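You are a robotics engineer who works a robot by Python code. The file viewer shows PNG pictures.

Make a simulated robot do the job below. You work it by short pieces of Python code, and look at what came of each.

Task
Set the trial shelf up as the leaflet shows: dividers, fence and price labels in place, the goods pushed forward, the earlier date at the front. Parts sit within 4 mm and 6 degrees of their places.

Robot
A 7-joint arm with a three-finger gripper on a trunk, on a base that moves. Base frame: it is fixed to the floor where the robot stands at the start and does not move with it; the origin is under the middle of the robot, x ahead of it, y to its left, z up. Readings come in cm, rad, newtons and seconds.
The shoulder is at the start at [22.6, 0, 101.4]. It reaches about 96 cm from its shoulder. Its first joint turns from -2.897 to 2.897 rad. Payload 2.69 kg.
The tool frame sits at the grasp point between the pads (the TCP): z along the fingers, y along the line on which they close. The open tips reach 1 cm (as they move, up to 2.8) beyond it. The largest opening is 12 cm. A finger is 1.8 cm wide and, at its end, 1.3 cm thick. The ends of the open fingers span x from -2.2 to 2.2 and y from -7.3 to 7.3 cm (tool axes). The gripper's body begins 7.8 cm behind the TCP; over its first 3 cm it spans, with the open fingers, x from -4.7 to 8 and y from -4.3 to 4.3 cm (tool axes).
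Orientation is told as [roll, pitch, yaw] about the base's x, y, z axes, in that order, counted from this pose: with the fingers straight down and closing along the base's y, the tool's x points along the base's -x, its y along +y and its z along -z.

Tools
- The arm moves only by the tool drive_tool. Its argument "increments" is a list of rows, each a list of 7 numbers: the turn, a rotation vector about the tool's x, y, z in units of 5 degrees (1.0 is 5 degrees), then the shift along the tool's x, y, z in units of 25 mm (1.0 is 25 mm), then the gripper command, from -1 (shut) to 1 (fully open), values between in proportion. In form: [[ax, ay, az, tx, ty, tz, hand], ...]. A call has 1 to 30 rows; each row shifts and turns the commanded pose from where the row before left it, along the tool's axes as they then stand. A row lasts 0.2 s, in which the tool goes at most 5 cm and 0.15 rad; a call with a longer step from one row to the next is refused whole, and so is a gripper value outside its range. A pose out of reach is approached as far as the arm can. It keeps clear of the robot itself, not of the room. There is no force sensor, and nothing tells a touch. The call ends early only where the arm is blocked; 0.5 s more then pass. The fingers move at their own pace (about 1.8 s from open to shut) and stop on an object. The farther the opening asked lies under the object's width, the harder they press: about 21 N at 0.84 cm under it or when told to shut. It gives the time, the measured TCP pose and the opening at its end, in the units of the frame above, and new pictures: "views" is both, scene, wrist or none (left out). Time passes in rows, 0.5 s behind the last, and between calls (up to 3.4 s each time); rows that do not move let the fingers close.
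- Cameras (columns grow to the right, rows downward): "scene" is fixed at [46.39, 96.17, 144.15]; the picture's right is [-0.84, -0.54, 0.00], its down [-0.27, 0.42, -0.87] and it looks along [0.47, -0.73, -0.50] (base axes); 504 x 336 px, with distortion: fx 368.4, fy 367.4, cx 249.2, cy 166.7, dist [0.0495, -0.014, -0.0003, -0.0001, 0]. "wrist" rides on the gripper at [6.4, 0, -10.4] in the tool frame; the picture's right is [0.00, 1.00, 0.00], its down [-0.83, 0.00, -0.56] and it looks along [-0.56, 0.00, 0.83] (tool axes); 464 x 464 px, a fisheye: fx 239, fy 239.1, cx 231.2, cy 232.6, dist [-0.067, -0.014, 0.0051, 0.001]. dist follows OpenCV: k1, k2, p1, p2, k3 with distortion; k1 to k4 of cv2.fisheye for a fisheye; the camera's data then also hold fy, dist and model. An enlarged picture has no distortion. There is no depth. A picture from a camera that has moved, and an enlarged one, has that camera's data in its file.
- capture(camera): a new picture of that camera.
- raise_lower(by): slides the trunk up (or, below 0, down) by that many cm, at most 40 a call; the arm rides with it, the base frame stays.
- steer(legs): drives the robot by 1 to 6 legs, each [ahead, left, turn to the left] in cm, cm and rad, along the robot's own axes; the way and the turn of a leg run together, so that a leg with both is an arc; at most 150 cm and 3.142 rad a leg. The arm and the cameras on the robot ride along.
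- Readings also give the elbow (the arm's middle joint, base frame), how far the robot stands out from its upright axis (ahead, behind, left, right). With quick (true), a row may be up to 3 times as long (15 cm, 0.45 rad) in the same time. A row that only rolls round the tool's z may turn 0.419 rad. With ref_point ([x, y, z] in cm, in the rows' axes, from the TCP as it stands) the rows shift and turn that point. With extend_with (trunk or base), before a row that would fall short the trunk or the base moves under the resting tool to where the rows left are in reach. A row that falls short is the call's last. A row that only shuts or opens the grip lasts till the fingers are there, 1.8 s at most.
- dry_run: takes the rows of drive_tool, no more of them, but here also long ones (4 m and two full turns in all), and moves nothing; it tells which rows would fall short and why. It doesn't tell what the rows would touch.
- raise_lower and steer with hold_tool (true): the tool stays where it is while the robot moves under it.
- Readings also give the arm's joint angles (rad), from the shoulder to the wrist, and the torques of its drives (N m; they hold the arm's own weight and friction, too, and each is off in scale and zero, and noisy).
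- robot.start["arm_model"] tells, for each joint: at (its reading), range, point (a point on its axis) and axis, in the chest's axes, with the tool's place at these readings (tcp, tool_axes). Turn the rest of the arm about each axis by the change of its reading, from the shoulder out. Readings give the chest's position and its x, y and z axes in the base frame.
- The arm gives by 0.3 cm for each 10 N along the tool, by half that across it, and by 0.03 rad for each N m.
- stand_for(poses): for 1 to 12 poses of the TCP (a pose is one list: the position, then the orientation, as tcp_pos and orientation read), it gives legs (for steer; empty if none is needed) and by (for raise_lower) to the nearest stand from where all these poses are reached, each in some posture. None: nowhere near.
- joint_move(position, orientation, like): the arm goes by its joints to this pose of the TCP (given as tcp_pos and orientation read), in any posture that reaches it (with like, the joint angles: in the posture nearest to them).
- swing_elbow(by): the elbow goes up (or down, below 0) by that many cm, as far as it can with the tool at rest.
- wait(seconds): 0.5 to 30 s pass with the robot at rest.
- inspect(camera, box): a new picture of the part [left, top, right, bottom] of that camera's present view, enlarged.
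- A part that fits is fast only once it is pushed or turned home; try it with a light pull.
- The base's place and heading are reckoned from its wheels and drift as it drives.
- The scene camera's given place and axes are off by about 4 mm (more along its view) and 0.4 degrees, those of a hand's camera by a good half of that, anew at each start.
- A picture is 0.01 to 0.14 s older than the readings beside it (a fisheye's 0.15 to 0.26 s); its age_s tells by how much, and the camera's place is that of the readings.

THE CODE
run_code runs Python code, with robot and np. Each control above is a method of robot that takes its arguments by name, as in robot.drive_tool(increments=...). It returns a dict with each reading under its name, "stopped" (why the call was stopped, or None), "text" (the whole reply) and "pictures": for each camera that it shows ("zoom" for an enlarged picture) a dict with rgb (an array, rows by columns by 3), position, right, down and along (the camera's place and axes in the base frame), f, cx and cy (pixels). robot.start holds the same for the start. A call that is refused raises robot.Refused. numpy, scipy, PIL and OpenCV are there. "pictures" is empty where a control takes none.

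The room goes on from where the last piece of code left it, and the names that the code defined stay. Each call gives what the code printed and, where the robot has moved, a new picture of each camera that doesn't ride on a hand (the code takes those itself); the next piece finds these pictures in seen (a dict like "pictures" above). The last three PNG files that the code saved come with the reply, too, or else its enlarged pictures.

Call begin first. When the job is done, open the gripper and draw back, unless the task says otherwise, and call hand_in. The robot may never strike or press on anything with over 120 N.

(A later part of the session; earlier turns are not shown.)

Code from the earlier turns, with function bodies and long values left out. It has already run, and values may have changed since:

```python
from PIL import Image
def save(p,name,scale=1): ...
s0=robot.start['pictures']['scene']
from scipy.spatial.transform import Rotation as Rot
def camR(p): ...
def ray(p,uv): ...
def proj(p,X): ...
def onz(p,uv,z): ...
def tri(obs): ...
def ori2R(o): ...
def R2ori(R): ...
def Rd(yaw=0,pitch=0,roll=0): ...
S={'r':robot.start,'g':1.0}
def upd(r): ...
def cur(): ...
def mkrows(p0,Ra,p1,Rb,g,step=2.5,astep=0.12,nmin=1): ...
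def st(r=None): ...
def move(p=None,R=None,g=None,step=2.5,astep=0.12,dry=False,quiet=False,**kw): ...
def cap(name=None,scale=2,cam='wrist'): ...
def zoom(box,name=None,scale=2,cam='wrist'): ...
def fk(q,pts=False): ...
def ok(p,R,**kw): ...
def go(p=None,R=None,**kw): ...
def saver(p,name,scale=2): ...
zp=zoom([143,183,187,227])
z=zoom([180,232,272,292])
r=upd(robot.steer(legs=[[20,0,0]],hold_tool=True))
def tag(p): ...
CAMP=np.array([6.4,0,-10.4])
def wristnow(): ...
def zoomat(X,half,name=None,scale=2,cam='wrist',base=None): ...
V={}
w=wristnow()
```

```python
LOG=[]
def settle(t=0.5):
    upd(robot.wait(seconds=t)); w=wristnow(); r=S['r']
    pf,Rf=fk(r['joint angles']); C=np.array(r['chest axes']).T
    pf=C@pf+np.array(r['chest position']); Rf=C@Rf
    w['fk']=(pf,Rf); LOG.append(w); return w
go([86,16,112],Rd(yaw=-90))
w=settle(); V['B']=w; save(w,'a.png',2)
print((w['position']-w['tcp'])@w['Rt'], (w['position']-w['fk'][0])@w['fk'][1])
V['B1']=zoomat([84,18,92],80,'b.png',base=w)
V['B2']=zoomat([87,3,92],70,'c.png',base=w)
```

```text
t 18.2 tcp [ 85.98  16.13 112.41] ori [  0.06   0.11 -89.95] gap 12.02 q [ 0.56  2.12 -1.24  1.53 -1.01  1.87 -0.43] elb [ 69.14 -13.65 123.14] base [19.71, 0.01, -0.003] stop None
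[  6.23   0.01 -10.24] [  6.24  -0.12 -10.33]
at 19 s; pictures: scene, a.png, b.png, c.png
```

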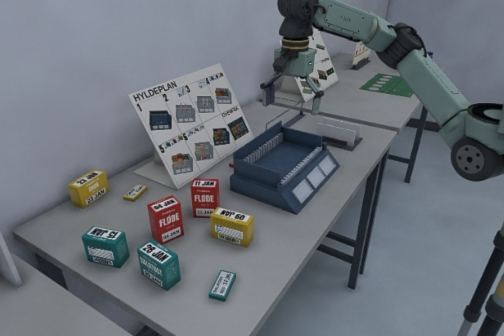

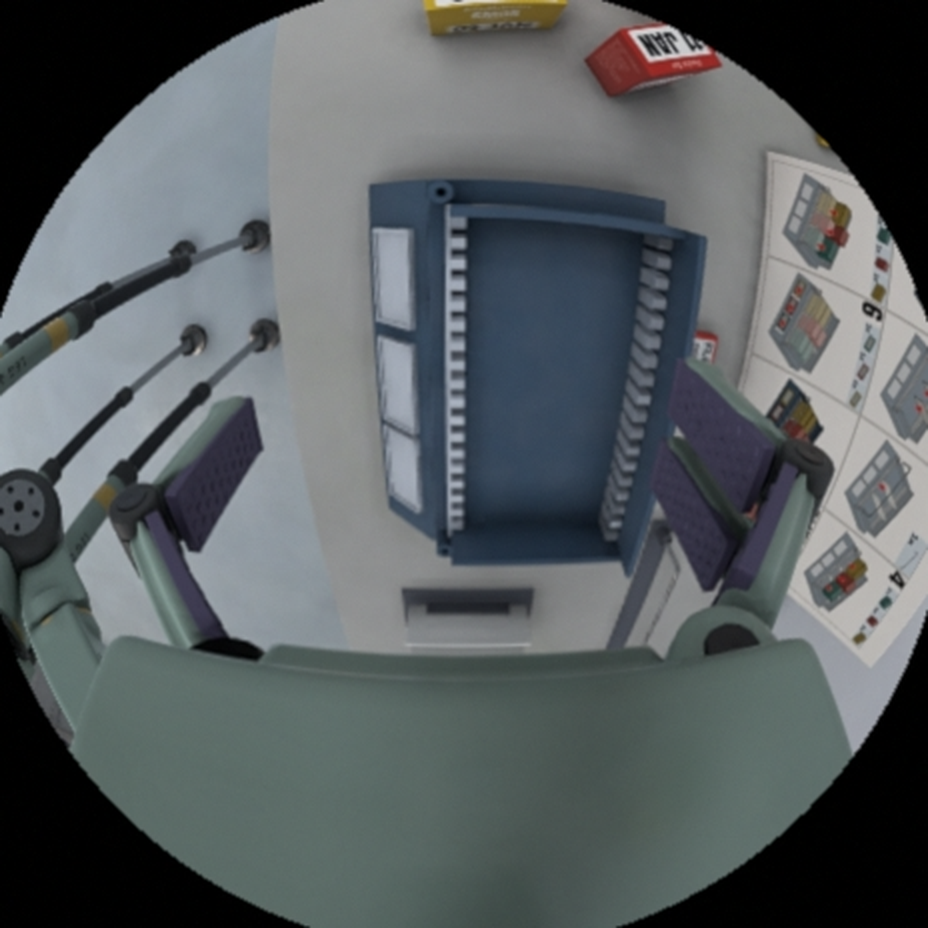

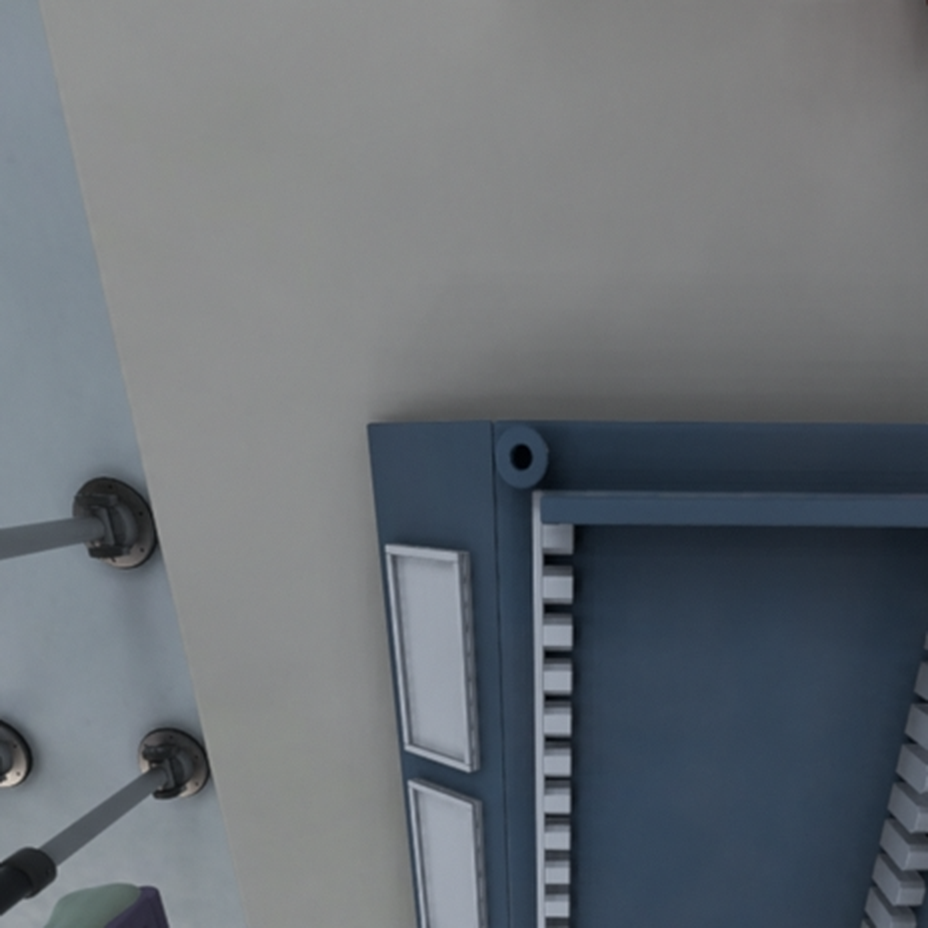

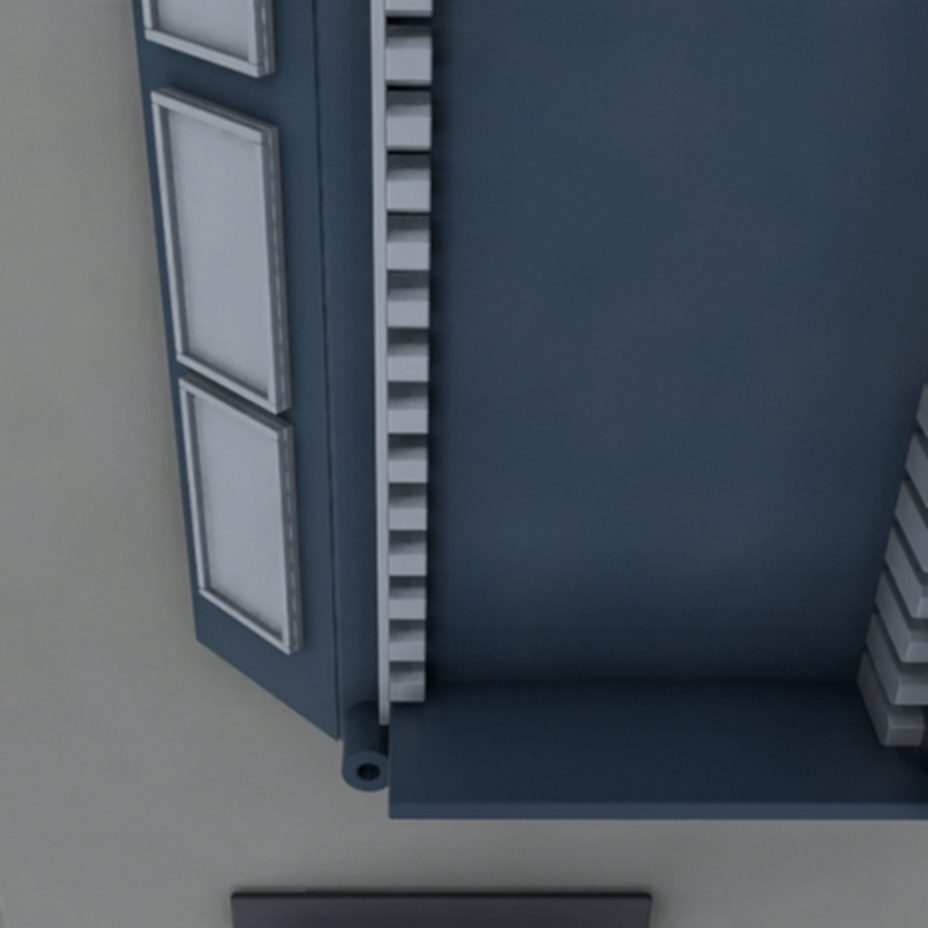

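```python
go([86,11,112],Rd(yaw=-170))
w=settle(); V['C']=w; save(w,'a.png',2)
print((w['position']-w['tcp'])@w['Rt'], (w['position']-w['fk'][0])@w['fk'][1])
V['C1']=zoomat([84,18,92],70,'b.png',base=w)
V['C2']=zoomat([84,3,92],70,'c.png',base=w)
```

```text
t 21.5 tcp [ 86.12  10.96 111.85] ori [  -0.11    0.06 -170.  ] gap 12.02 q [ 0.7   2.09 -1.2   1.59 -1.01  1.88  0.9 ] elb [ 67.63 -17.29 122.54] base [19.71, 0.01, -0.003] stop None
[  6.45   0.16 -10.32] [  6.37   0.06 -10.47]
at 22 s; pictures: scene, a.png, b.png, c.png
```

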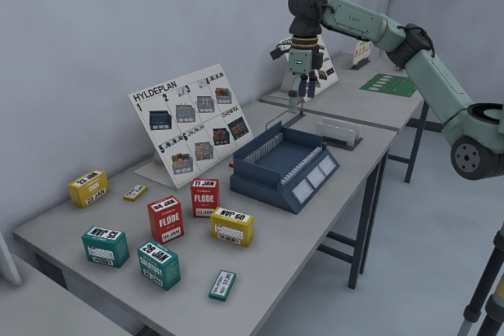

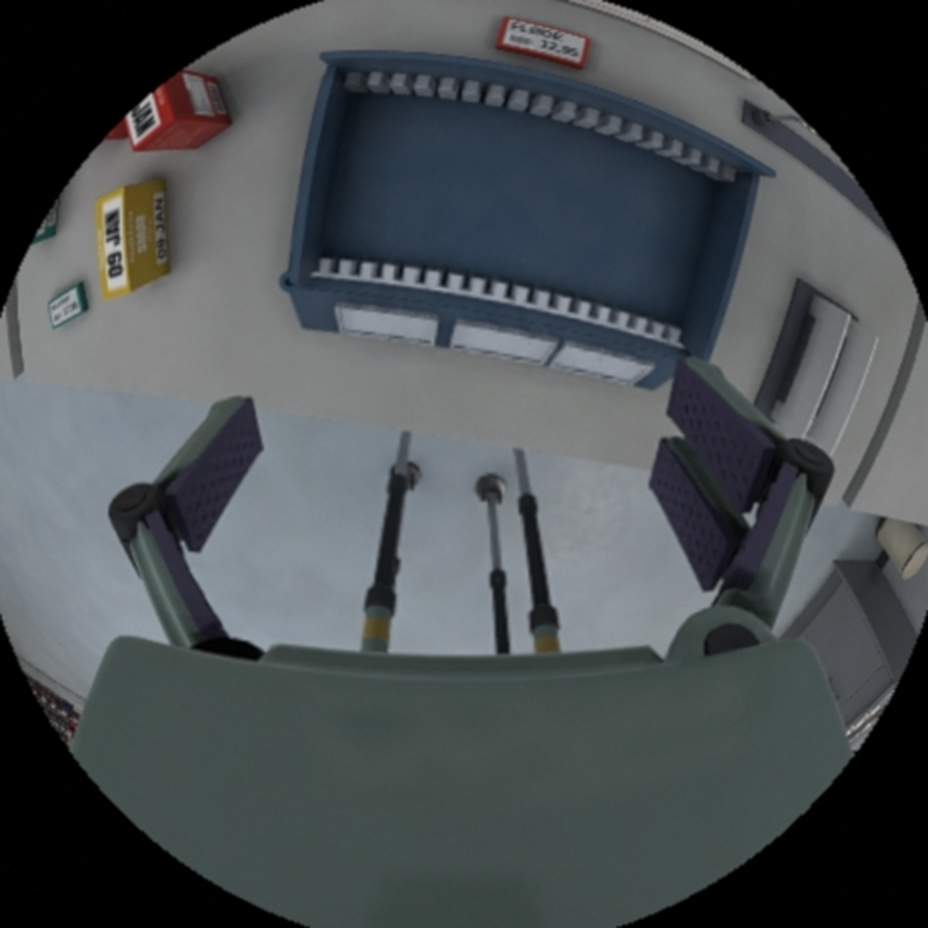

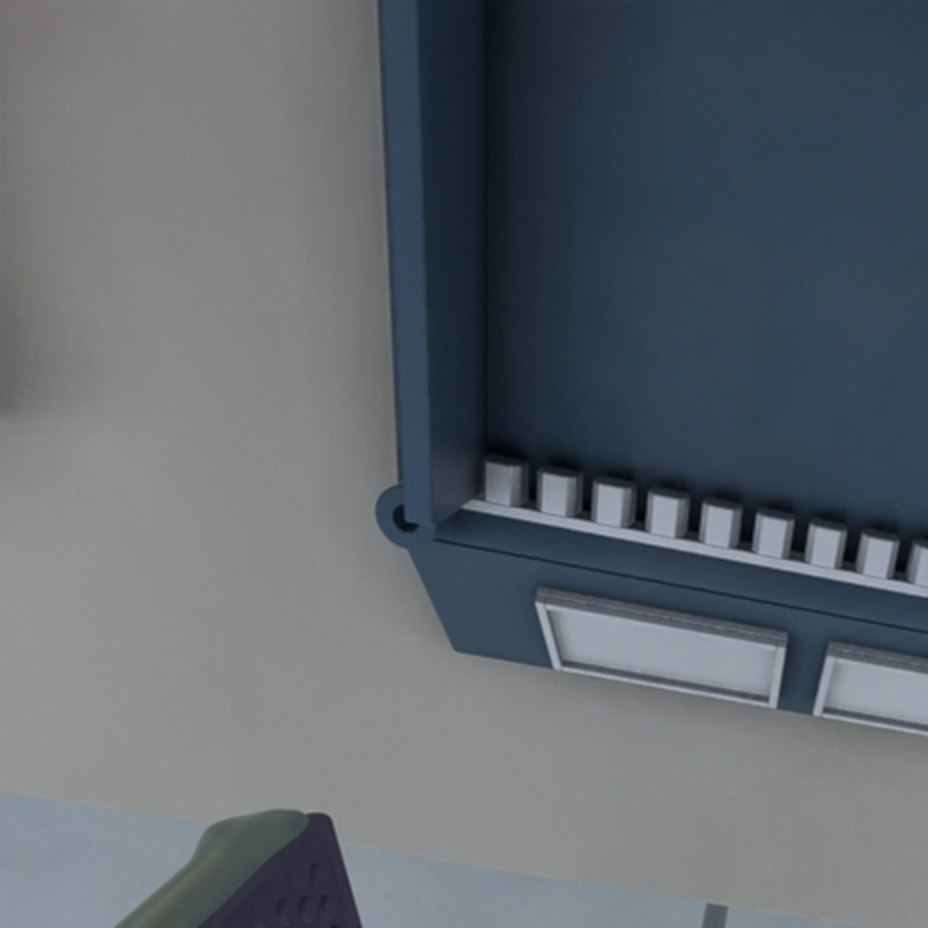

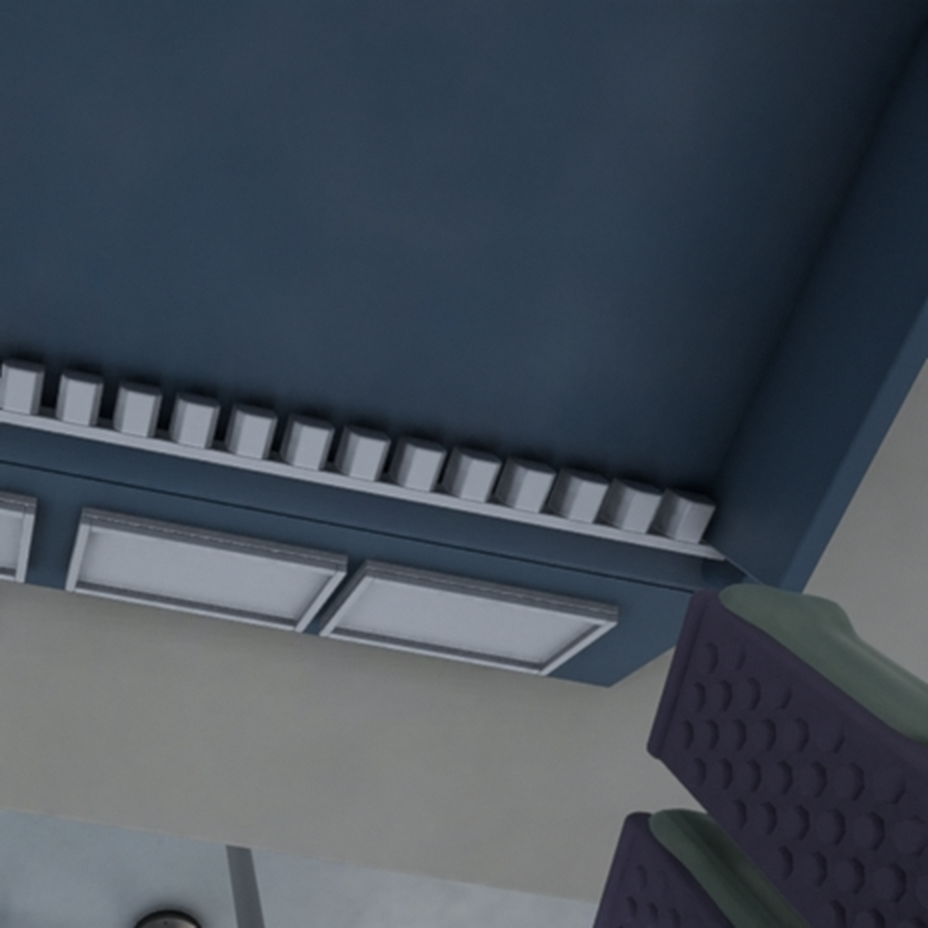

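```python
go([84,0,112],Rd(yaw=-60))
go([80,-2,110],Rd(yaw=40))
w=settle(); V['D']=w; save(w,'a.png',2)
print((w['position']-w['tcp'])@w['Rt'], (w['position']-w['fk'][0])@w['fk'][1])
V['D1']=zoomat([81,3,91],70,'b.png',base=w)
V['D2']=zoomat([86,14,92],70,'c.png',base=w)
```

```text
t 25.5 tcp [ 83.88   0.   111.94] ori [ -0.06   0.23 -59.87] gap 12.02 q [ 0.94  1.96 -1.03  1.7  -1.06  2.01 -1.11] elb [ 63.68 -24.6  118.71] base [19.71, 0.01, -0.003] stop None
t 29.0 tcp [ 80.21  -1.89 110.14] ori [ 0.    0.11 39.71] gap 12.02 q [ 1.05  1.9  -0.97  1.86 -1.04  2.01 -2.8 ] elb [ 61.27 -27.91 116.85] base [19.71, 0.01, -0.003] stop None
[  6.58  -0.18 -10.25] [  6.48  -0.09 -10.29]
at 29 s; pictures: scene, a.png, b.png, c.png
```

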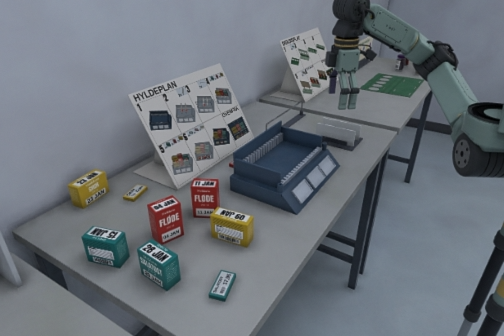

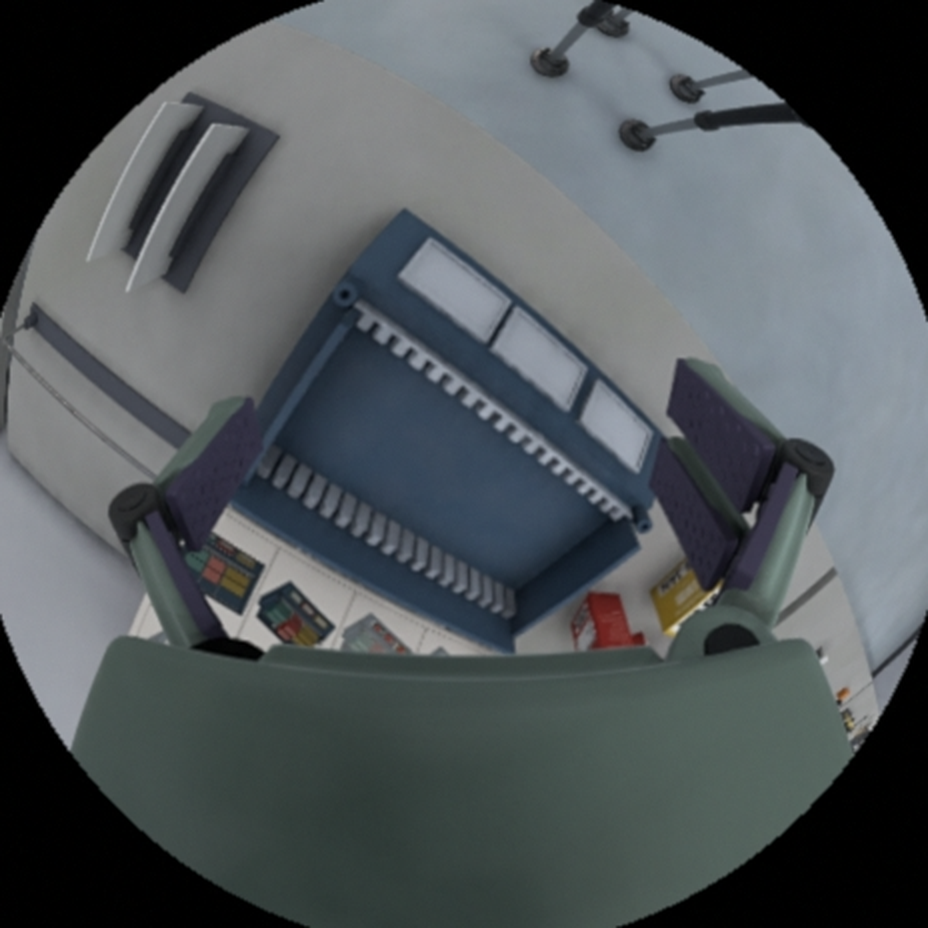

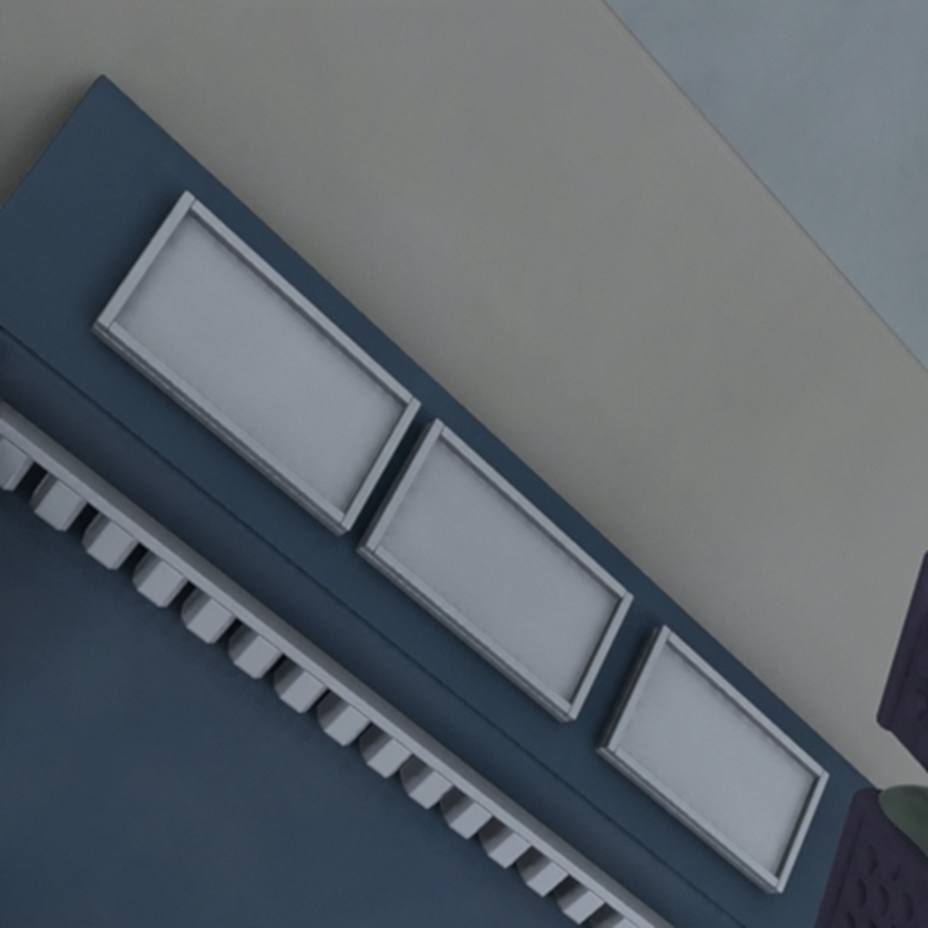

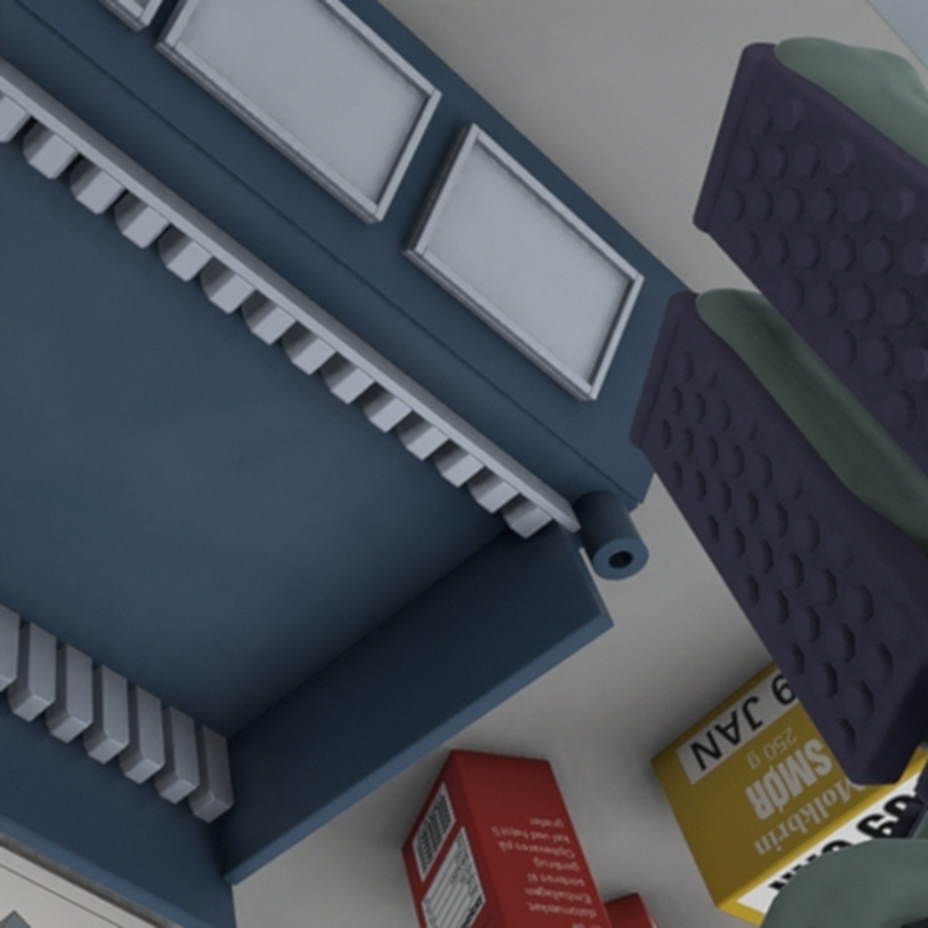

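```python
from scipy.optimize import least_squares
OBS={
'A1':dict(SL=(466,738),Ybr=(119,486),Ybl=(370,487),Ytr=(118,626),Ytl=(370,628),Rbl=(76,485),Rtl=(75,624),FL=(483,463),TL=(484,680)),
'A2':dict(SR=(203,730),Gbr=(283,476),Gbl=(538,477),Gtr=(281,617),Gtl=(537,619),Rbr=(557,478),Rbl=(812,479),Rtr=(556,619),Rtl=(812,621),Ybr=(855,480),Ytr=(855,622),FR=(198,450),TR=(194,671)),
'A3':dict(SL=(875,194)),
'B1':dict(SL=(521,457),FL=(368,424),TL=(492,421),Ybl=(386,546),Ytl=(460,551),Ybr=(405,750),Ytr=(471,771),Rbl=(408,781),Rtl=(474,802)),
'B2':dict(SR=(368,771),Rbl=(152,93),Rtl=(264,129),Rbr=(177,359),Rtr=(276,413),Gbl=(180,379),Gtl=(280,430),Gbr=(199,594),Gtr=(289,653),Ybr=(146,38),Ytr=(258,75),FR=(197,639),TR=(338,740)),
'C1':dict(Ytl=(535,602),Ytr=(785,646),Ybl=(555,669),Ybr=(776,707),Rtl=(826,656),Rbl=(814,715),FL=(455,651)),
'C2':dict(Rtl=(81,521),Rbl=(66,589),Rtr=(346,571),Rbr=(303,632),Gtl=(364,575),Gbl=(320,635),Gtr=(617,622),Gbr=(545,673),FR=(609,686),Ytr=(34,510),Ybr=(24,582)),
'D1':dict(Gbr=(187,191),Gbl=(420,403),Gtr=(94,326),Gtl=(346,531),Rbr=(437,420),Rbl=(633,598),Rtr=(361,547),Rtl=(574,717),Ybr=(665,626),Ybl=(829,776),Ytr=(603,747),Ytl=(782,891),FR=(102,74)),
'D2':dict(SL=(620,559),Rbl=(441,94),Rtl=(380,219),Rtr=(162,43),Ybr=(474,124),Ybl=(644,279),Ytr=(411,250),Ytl=(595,399)),
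}
def nat(uv,s=2): return (np.array(uv,float)+0.5)/s-0.5
names=sorted({n for o in OBS.values() for n in o})
P0={}
for n in names:
    X,res=tri([(V[k],nat(o[n])) for k,o in OBS.items() if n in o]); P0[n]=X
    print(n,X,res)
for k in ['A','B','C','D']:
    print(k,V[k]['position'],V[k+'1']['position'],V[k+'2']['position'])
```

```text
FL [78.94 23.24 84.64] [0.1  0.15 0.11]
FR [78.89 -8.69 84.26] [0.13 0.16 0.14 0.03]
Gbl [79.4   2.08 85.72] [0.07 0.15 0.11 0.06]
Gbr [79.39 -5.64 85.7 ] [0.09 0.2  0.18 0.02]
Gtl [82.5   2.11 88.69] [0.11 0.15 0.13 0.09]
Gtr [82.49 -5.61 88.79] [0.1  0.22 0.12 0.14]
Rbl [79.41 10.41 85.79] [0.07 0.07 0.2  0.17 0.12 0.14 0.08 0.09]
Rbr [79.4   2.69 85.77] [0.09 0.18 0.09 0.06]
Rtl [82.49 10.45 88.65] [0.12 0.14 0.12 0.14 0.14 0.12 0.08 0.08]
Rtr [82.51  2.67 88.74] [0.07 0.24 0.14 0.12 0.08]
SL [84.85 22.24 91.67] [0.06 0.08 0.19 0.11]
SR [84.75 -7.54 91.82] [0.1 0.1]
TL [83.76 23.17 89.68] [0.11 0.11]
TR [83.77 -8.5  89.5 ] [0.11 0.11]
Ybl [79.43 19.45 85.82] [0.06 0.19 0.12 0.08 0.07]
Ybr [79.41 11.76 85.79] [0.09 0.1  0.2  0.19 0.15 0.12 0.06 0.07]
Ytl [82.49 19.52 88.7 ] [0.16 0.15 0.12 0.07 0.06]
Ytr [82.52 11.76 88.7 ] [0.11 0.11 0.21 0.25 0.14 0.17 0.13 0.11]
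A [ 75.88  10.91 120.9 ] [ 75.88  10.91 120.9 ] [ 75.88  10.91 120.9 ]
B [ 85.94  22.34 122.62] [ 85.94  22.34 122.62] [ 85.94  22.34 122.62]
C [ 92.48  11.94 122.2 ] [ 92.48  11.94 122.2 ] [ 92.48  11.94 122.2 ]
D [ 75.2   -6.21 120.45] [ 75.2   -6.21 120.45] [ 75.2   -6.21 120.45]
at 29 s; pictures: none, as the robot has not moved
```

```python
# nominal mount
a_=np.arctan2(0.5564,0.8309)
print([ (V[k]['Rt'].T@camR(V[k]))[:,2].round(4).tolist() for k in 'ABCD'])
a_=np.mean([np.arctan2(-(V[k]['Rt'].T@camR(V[k]))[0,2],(V[k]['Rt'].T@camR(V[k]))[2,2]) for k in 'ABCD']); print(np.degrees(a_))
RM=np.array([[0,1,0],[-np.cos(a_),0,-np.sin(a_)],[-np.sin(a_),0,np.cos(a_)]]).T
def camrays(k,uv):  # ray in wrist-camera frame
    return camR(V[k[0]]).T@ray(V[k],nat(uv))
RAYS=[(k[0],n,camrays(k,uv)) for k,o in OBS.items() for n,uv in o.items()]
def ba(src,free=None):
    grp=sorted({g for g,_,_ in RAYS})
    def pose(g):
        w=V[g]
        if src=='cam': return w['position'],camR(w)
        if src=='tcp': return w['tcp']+w['Rt']@CAMP,w['Rt']@RM
    def f(x):
        dt,dr=x[:3],x[3:6]; P=dict(zip(names,x[6:6+3*len(names)].reshape(-1,3)))
        E=x[6+3*len(names):].reshape(-1,6); out=[]; C={}
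        for i,g in enumerate(grp):
            p,R=pose(g); e=E[i] if free else np.zeros(6)
            C[g]=(p+R@dt+e[:3],Rot.from_rotvec(e[3:]).as_matrix()@R@Rot.from_rotvec(dr).as_matrix())
        for g,n,d in RAYS:
            p,R=C[g]; v=P[n]-p; out+=list(np.cross(R@d,v/np.linalg.norm(v))/0.001)
        out+=list(dt/0.25)+list(dr/0.004)
        if free: out+=list((E/np.array([free[0]]*3+[free[1]]*3)).ravel())
        return np.array(out)
    x0=np.r_[np.zeros(6),np.concatenate([P0[n] for n in names]),np.zeros(6*len(grp) if free else 0)]
    s=least_squares(f,x0); 
    cov=np.linalg.inv(s.jac.T@s.jac)
    print(src,free,'rms mrad',np.sqrt(np.mean(s.fun[:3*len(RAYS)]**2)*1.5),'dt',s.x[:3],'dr deg',np.degrees(s.x[3:6]),'sd',np.sqrt(np.diag(cov))[:3],np.degrees(np.sqrt(np.diag(cov))[3:6]))
    if free: 
        E=s.x[6+3*len(names):].reshape(-1,6); print(np.c_[E[:,:3],np.degrees(E[:,3:])])
    return s
s1=ba('cam'); s2=ba('tcp'); s3=ba('cam',(0.1,0.002)); s4=ba('tcp',(0.1,0.002))
```

```text
[[-0.5573, 0.0014, 0.8302], [-0.5561, 0.0026, 0.8311], [-0.5554, 0.0034, 0.8316], [-0.5574, 0.0005, 0.8303]]
33.81801346901775
cam None rms mrad 0.9871434992287282 dt [-0.18  0.58 -0.76] dr deg [-0.1   0.5  -0.13] sd [0.05 0.07 0.06] [0.07 0.07 0.05]
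tcp None rms mrad 0.6885470607334011 dt [0.19 0.17 0.1 ] dr deg [ 0.14 -0.02 -0.09] sd [0.04 0.07 0.06] [0.07 0.07 0.05]
cam (0.1, 0.002) rms mrad 0.6212605020306395 dt [ 0.11 -0.11 -0.13] dr deg [-0.26  0.01 -0.03] sd [0.08 0.19 0.21] [0.14 0.15 0.18]
[[-0.04 -0.04 -0.02 -0.02  0.03  0.09]
 [ 0.04  0.01  0.01  0.05 -0.04  0.02]
 [-0.01 -0.    0.01 -0.02  0.09 -0.12]
 [ 0.01  0.03 -0.01 -0.01 -0.07  0.01]]
tcp (0.1, 0.002) rms mrad 0.6215492852356358 dt [ 0.18 -0.02 -0.01] dr deg [-0.14 -0.03 -0.06] sd [0.08 0.19 0.21] [0.14 0.15 0.18]
[[-0.01  0.01  0.11 -0.   -0.01  0.06]
 [-0.01 -0.02 -0.02  0.04 -0.02  0.03]
 [ 0.03 -0.   -0.   -0.02  0.06 -0.07]
 [-0.02  0.01 -0.09 -0.05 -0.03 -0.01]]
at 29 s; pictures: none, as the robot has not moved
```

```python
def three(w):
    Rc=camR(w)@RM.T; pc=w['position']-Rc@CAMP
    return (w['tcp'],w['Rt']),(pc,Rc),w['fk']
go([84,-12,108],Rd(yaw=0))
def rel(d,rv=(0,0,0),g=None,n=None,step=2.5,**kw):
    # world-frame relative shift d (cm), rotation vector rv (deg, world)
    p0,Ra=cur(); Rb=Rot.from_rotvec(np.radians(rv)).as_matrix()@Ra
    if g is None: g=S['g']
    S['g']=g
    rows=mkrows(p0,Ra,p0+np.array(d,float),Rb,g,step,0.12,n or 1)
    r=upd(robot.drive_tool(increments=rows,**kw))
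    if r['stopped']: print('STOPPED',r['text'])
    return r
def show(w):
    print(' | '.join(str(p)+str(np.degrees(R2ori(R))) for p,R in three(w)))
for i in range(2): show(settle())
for d in [(0,0,0),(0,0,0),(0,0.2,0),(0,0.2,0),(0,-0.2,0),(0,-0.2,0),(0,0,0.5),(0,0,-0.5)]:
    r=rel(d); a=np.array(r['tcp_pos']); w=settle(); print(d,a); show(w)
save(w,'a.png',2); V['E']=w
```

```text
t 31.1 tcp [ 83.89 -12.24 108.12] ori [-0.29 -0.11  0.34] gap 12.02 q [ 1.25  1.95 -1.13  1.75 -1.1   1.91 -2.48] elb [ 55.45 -30.38 118.18] base [19.71, 0.01, -0.003] stop None
[ 83.84 -12.22 108.19][-0.17 -0.11  0.34] | [ 83.84 -12.22 108.13][-0.15 -0.13  0.45] | [ 83.76 -12.15 108.19][-0.21 -0.11  0.39]
[ 83.84 -12.21 108.18][-0.17 -0.11  0.34] | [ 83.84 -12.21 108.13][-0.15 -0.13  0.48] | [ 83.76 -12.15 108.19][-0.21 -0.11  0.39]
(0, 0, 0) [ 83.84 -12.21 108.18]
[ 83.84 -12.21 108.18][-0.17 -0.11  0.34] | [ 83.84 -12.21 108.13][-0.14 -0.13  0.47] | [ 83.76 -12.15 108.19][-0.21 -0.11  0.39]
(0, 0, 0) [ 83.84 -12.21 108.18]
[ 83.84 -12.21 108.18][-0.17 -0.11  0.34] | [ 83.84 -12.21 108.13][-0.14 -0.13  0.48] | [ 83.76 -12.15 108.19][-0.21 -0.11  0.39]
(0, 0.2, 0) [ 83.89 -11.79 108.14]
[ 83.89 -11.81 108.14][-0.17 -0.11  0.34] | [ 83.88 -11.85 107.98][-0.14 -0.03  0.64] | [ 83.83 -11.92 108.17][-0.24 -0.1   0.26]
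(0, 0.2, 0) [ 83.99 -11.59 108.03]
[ 83.99 -11.59 108.02][-0.17 -0.11  0.34] | [ 83.95 -11.82 107.98][-0.03 -0.18  0.57] | [ 83.89 -11.63 108.08][-0.23 -0.19  0.31]
(0, -0.2, 0) [ 83.82 -12.04 108.04]
[ 83.82 -12.03 108.03][-0.17 -0.11  0.34] | [ 83.88 -11.98 108.  ][-0.11 -0.16  0.49] | [ 83.85 -11.93 108.04][-0.05 -0.13  0.33]
(0, -0.2, 0) [ 83.96 -12.13 108.07]
[ 83.95 -12.13 108.06][-0.17 -0.11  0.34] | [ 84.06 -12.08 107.95][-0.22 -0.18  0.58] | [ 83.89 -12.06 108.05][-0.14 -0.09  0.36]
(0, 0, 0.5) [ 83.87 -12.12 108.72]
[ 83.87 -12.12 108.71][-0.17 -0.11  0.34] | [ 83.98 -12.25 108.54][-0.19 -0.11  0.56] | [ 83.87 -12.16 108.68][-0.1  -0.18  0.23]
(0, 0, -0.5) [ 83.77 -12.03 108.11]
[ 83.8  -12.03 108.11][-0.29 -0.11  0.34] | [ 83.91 -12.26 108.02][-0.27 -0.06  0.54] | [ 83.86 -12.15 108.22][-0.16 -0.08  0.22]
at 40 s; pictures: scene, a.png
```

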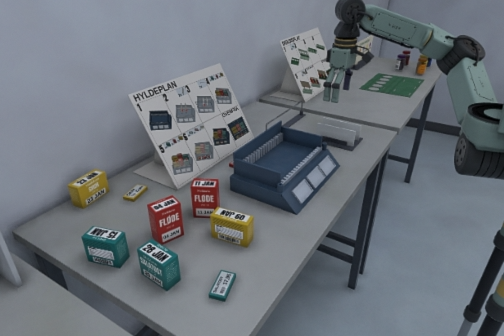

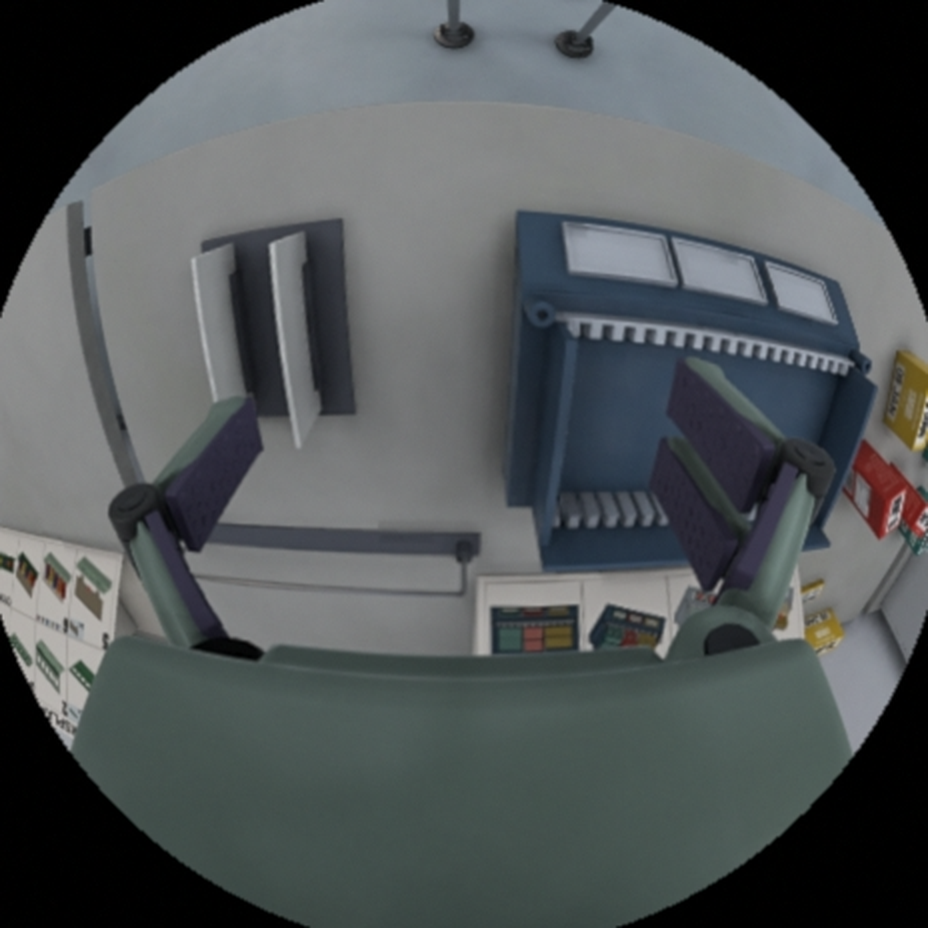

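```python
# given mount relative to the tcp / fk readings
dP=[];dRv=[];dF=[];dFr=[]
for w in LOG[:4]+LOG[7:]:
    dP.append((w['position']-w['tcp'])@w['Rt']); dRv.append(Rot.from_matrix(RM.T@w['Rt'].T@camR(w)).as_rotvec())
    dF.append((w['fk'][0]-w['tcp'])); dFr.append(Rot.from_matrix(w['fk'][1]@w['Rt'].T).as_rotvec())
print(np.mean(dP,0),np.std(dP,0),np.degrees(np.mean(dRv,0)),np.degrees(np.std(dRv,0)))
print(np.mean(dF,0),np.std(dF,0),np.degrees(np.mean(dFr,0)),np.degrees(np.std(dFr,0)))
GM_p=np.mean(dP,0); GM_R=RM@Rot.from_rotvec(np.mean(dRv,0)).as_matrix()
MT={'p':CAMP.copy(),'R':RM.copy()}   # calibrated true mount
def fuse(w):
    Rc=camR(w)@GM_R.T; pc=w['position']-Rc@GM_p
    p=0.33*w['tcp']+0.27*pc+0.4*w['fk'][0]
    R=Rot.from_matrix([w['Rt'],Rc,w['fk'][1]]).mean([0.4,0.25,0.35]).as_matrix()
    return p,R
F={}
def freset(w): F['p'],F['R']=fuse(w); F['vp']=0.05**2; F['vr']=0.05**2; F['new']=False
freset(LOG[-1])
def cur(): return F['p'].copy(),F['R'].copy()
def rawtag(p):
    r=S['r']; p['tcp']=np.array(r['tcp_pos'],float); p['Rt']=ori2R(r['orientation'])
    pf,Rf=fk(r['joint angles']); C=np.array(r['chest axes']).T
    p['fk']=(C@pf+np.array(r['chest position']),C@Rf); return p
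def fixcam(z,w):
    # re-express picture z (fisheye or zoom taken at the same rest as w) with the filtered pose and calibrated mount
    z['Rrel']=w['Rraw'].T@camR(z) if 'Rrel' not in z else z['Rrel']
    z['P'],z['Rw']=w['P'],w['Rw']; return recam(z)
def recam(z):
    R=z['Rw']@MT['R']@z['Rrel']; z['position']=z['P']+z['Rw']@MT['p']
    z['right'],z['down'],z['along']=R.T; return z
def settle(t=0.5,name=None):
    upd(robot.wait(seconds=t)); w=rawtag(cap(name)); w['Rraw']=camR(w); w['praw']=w['position'].copy()
    p,R=fuse(w); w['meas']=(p,R)
    e=p-F['p']; er=Rot.from_matrix(R@F['R'].T).as_rotvec(); w['innov']=(e,np.degrees(er))
    if np.linalg.norm(e)>0.3 or np.degrees(np.linalg.norm(er))>0.4:
        print('innovation',e,np.degrees(er)); freset(w)
    elif F['new']:
        k=F['vp']/(F['vp']+0.05**2); F['p']=F['p']+k*e; F['vp']*=1-k
        k=F['vr']/(F['vr']+0.05**2); F['R']=Rot.from_rotvec(k*er).as_matrix()@F['R']; F['vr']*=1-k
    F['new']=False
    w['P'],w['Rw']=cur(); w['gap']=S['r']['finger_gap']; fixcam(w,w); S['w']=w; LOG.append(w); return w
def drive(rows,**kw):
    r=upd(robot.drive_tool(increments=rows,**kw))
    for row in rows:
        t=np.array(row[3:6])*2.5; a=np.radians(np.array(row[:3])*5)
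        F['p']=F['p']+F['R']@t; F['R']=F['R']@Rot.from_rotvec(a).as_matrix()
    d=sum(np.linalg.norm(row[3:6])*2.5 for row in rows); a=sum(np.linalg.norm(row[:3])*5 for row in rows)
    if d+a>0:
        F['vp']+=(0.015+0.006*d+0.002*a)**2; F['vr']+=(0.015+0.008*d+0.003*a)**2; F['new']=True
    if r['stopped'] or 'out of reach' in r['text']: print('!!',r['text'])
    return r
def move(p=None,R=None,g=None,step=2.5,astep=0.12,nmin=1,quiet=False,**kw):
    p0,Ra=cur(); p1=p0 if p is None else np.array(p,float); Rb=Ra if R is None else R
    if g is None: g=S['g']
    S['g']=g
    rows=mkrows(p0,Ra,p1,Rb,g,step,astep,nmin)
    for i in range(0,len(rows),30):
        r=drive(rows[i:i+30],**kw)
        if r['stopped']: settle(); raise RuntimeError('stopped')
    w=settle()
    if not quiet: st2()
    return w
def st2():
    r=S['r']; print('t',r['clock'],'P',F['p'],'ori',np.degrees(R2ori(F['R'])),'gap',r['finger_gap'],'q',np.array(r['joint angles']),'inn',*S['w']['innov'])
def rel(d,rv=(0,0,0),**kw):
    p0,Ra=cur(); return move(p0+np.array(d,float),Rot.from_rotvec(np.radians(rv)).as_matrix()@Ra,**kw)
def zoomat(X,half,name=None,scale=2,cam='wrist'):
    if cam=='wrist':
        w=S['w']; u=proj(w,X); W,H=464,464; hx=hy=half
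    else:
        u=proj(s0,X); W,H=504,336; hx,hy=half*1.5,half
    u=np.array([np.clip(u[0],hx,W-hx),np.clip(u[1],hy,H-hy)])
    z=zoom([u[0]-hx,u[1]-hy,u[0]+hx,u[1]+hy],name,scale,cam)
    return fixcam(z,S['w']) if cam=='wrist' else z
w=go([88,-22,105],Rd(yaw=0)); V['F']=w; save(w,'a.png',2)
V['F1']=zoomat([87,-23,88],75,'b.png')
V['F2']=zoomat([84,-3,90],50,'c.png')
```

```text
[  6.37  -0.07 -10.29] [0.1  0.13 0.05] [-0.    0.13 -0.2 ] [0.06 0.06 0.09]
[ 0.   -0.03 -0.01] [0.07 0.08 0.07] [ 0.02 -0.01 -0.03] [0.07 0.06 0.07]
innovation [0.09 0.12 0.28] [ 0.03 -0.09 -0.14]
t 41.8 P [ 88.09 -21.88 105.28] ori [ 0.03 -0.09 -0.14] gap 12.02 q [ 1.26  1.88 -1.22  1.53 -1.25  1.91 -2.75] inn [0.09 0.12 0.28] [ 0.03 -0.09 -0.14]
at 42 s; pictures: scene, a.png, b.png, c.png
```

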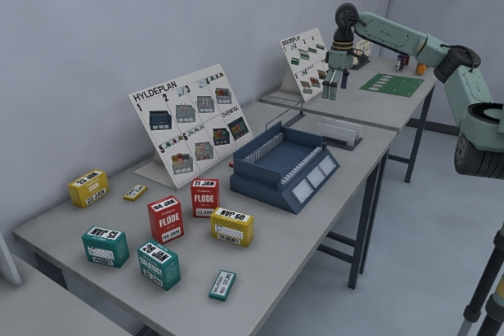

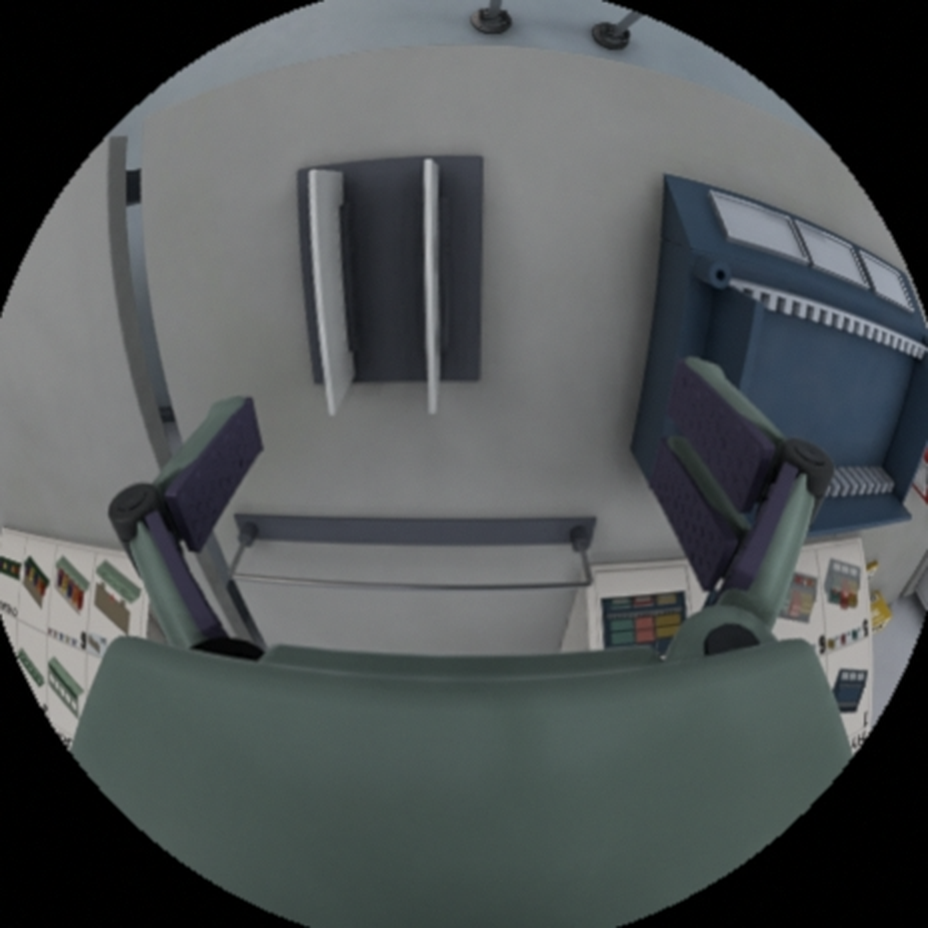

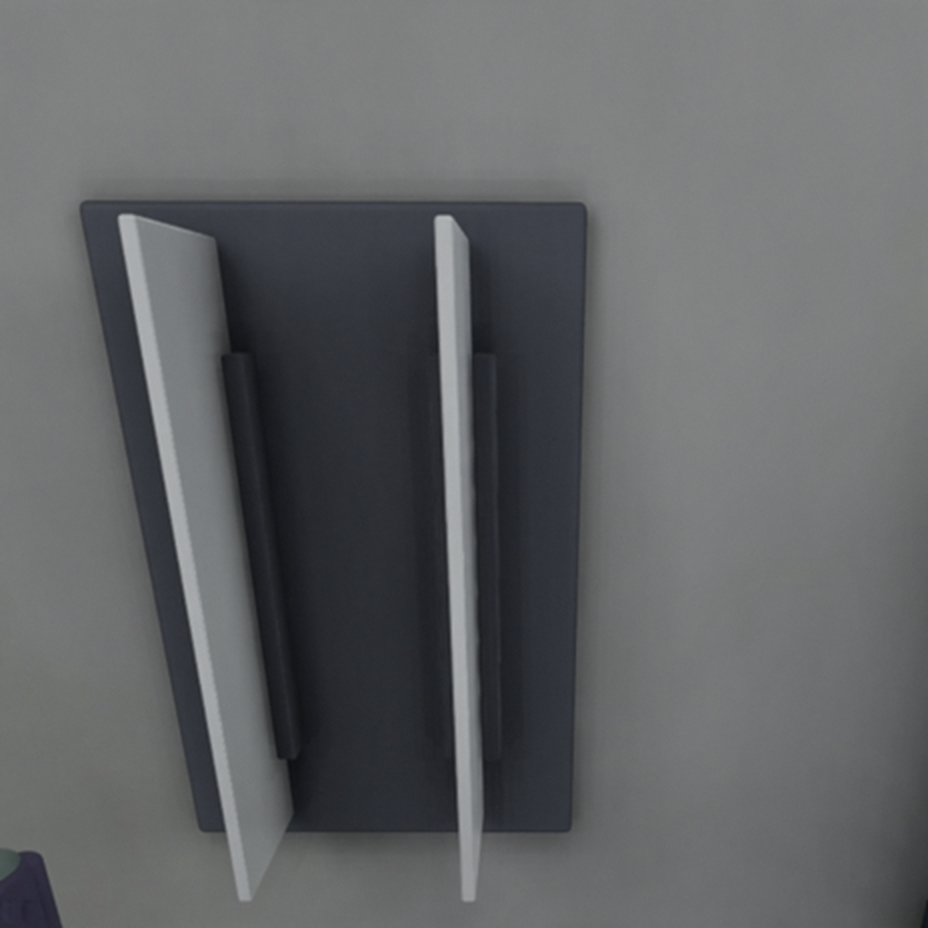

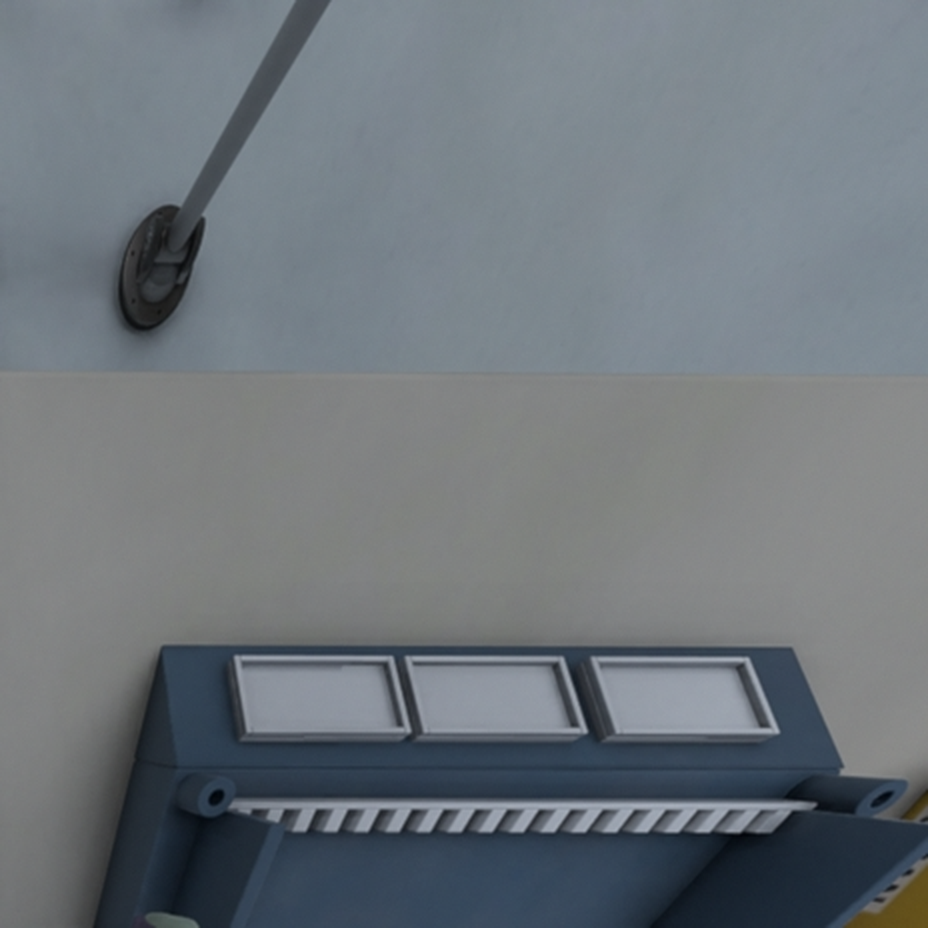

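```python
w=go([88,-17,104],Rd(yaw=-90)); V['G']=w; save(w,'a.png',2)
V['G1']=zoomat([86.5,-26,88],75,'b.png')
V['G2']=zoomat([106,-22,88],100,'c.png')
```

```text
innovation [ 0.06 -0.03 -0.5 ] [-0.11  0.12 -0.07]
t 45.5 P [ 88.06 -17.03 103.5 ] ori [ -0.12  -0.11 -90.07] gap 12.02 q [ 1.26  2.01 -1.35  1.64 -1.11  1.74 -1.11] inn [ 0.06 -0.03 -0.5 ] [-0.11  0.12 -0.07]
at 45 s; pictures: scene, a.png, b.png, c.png
```

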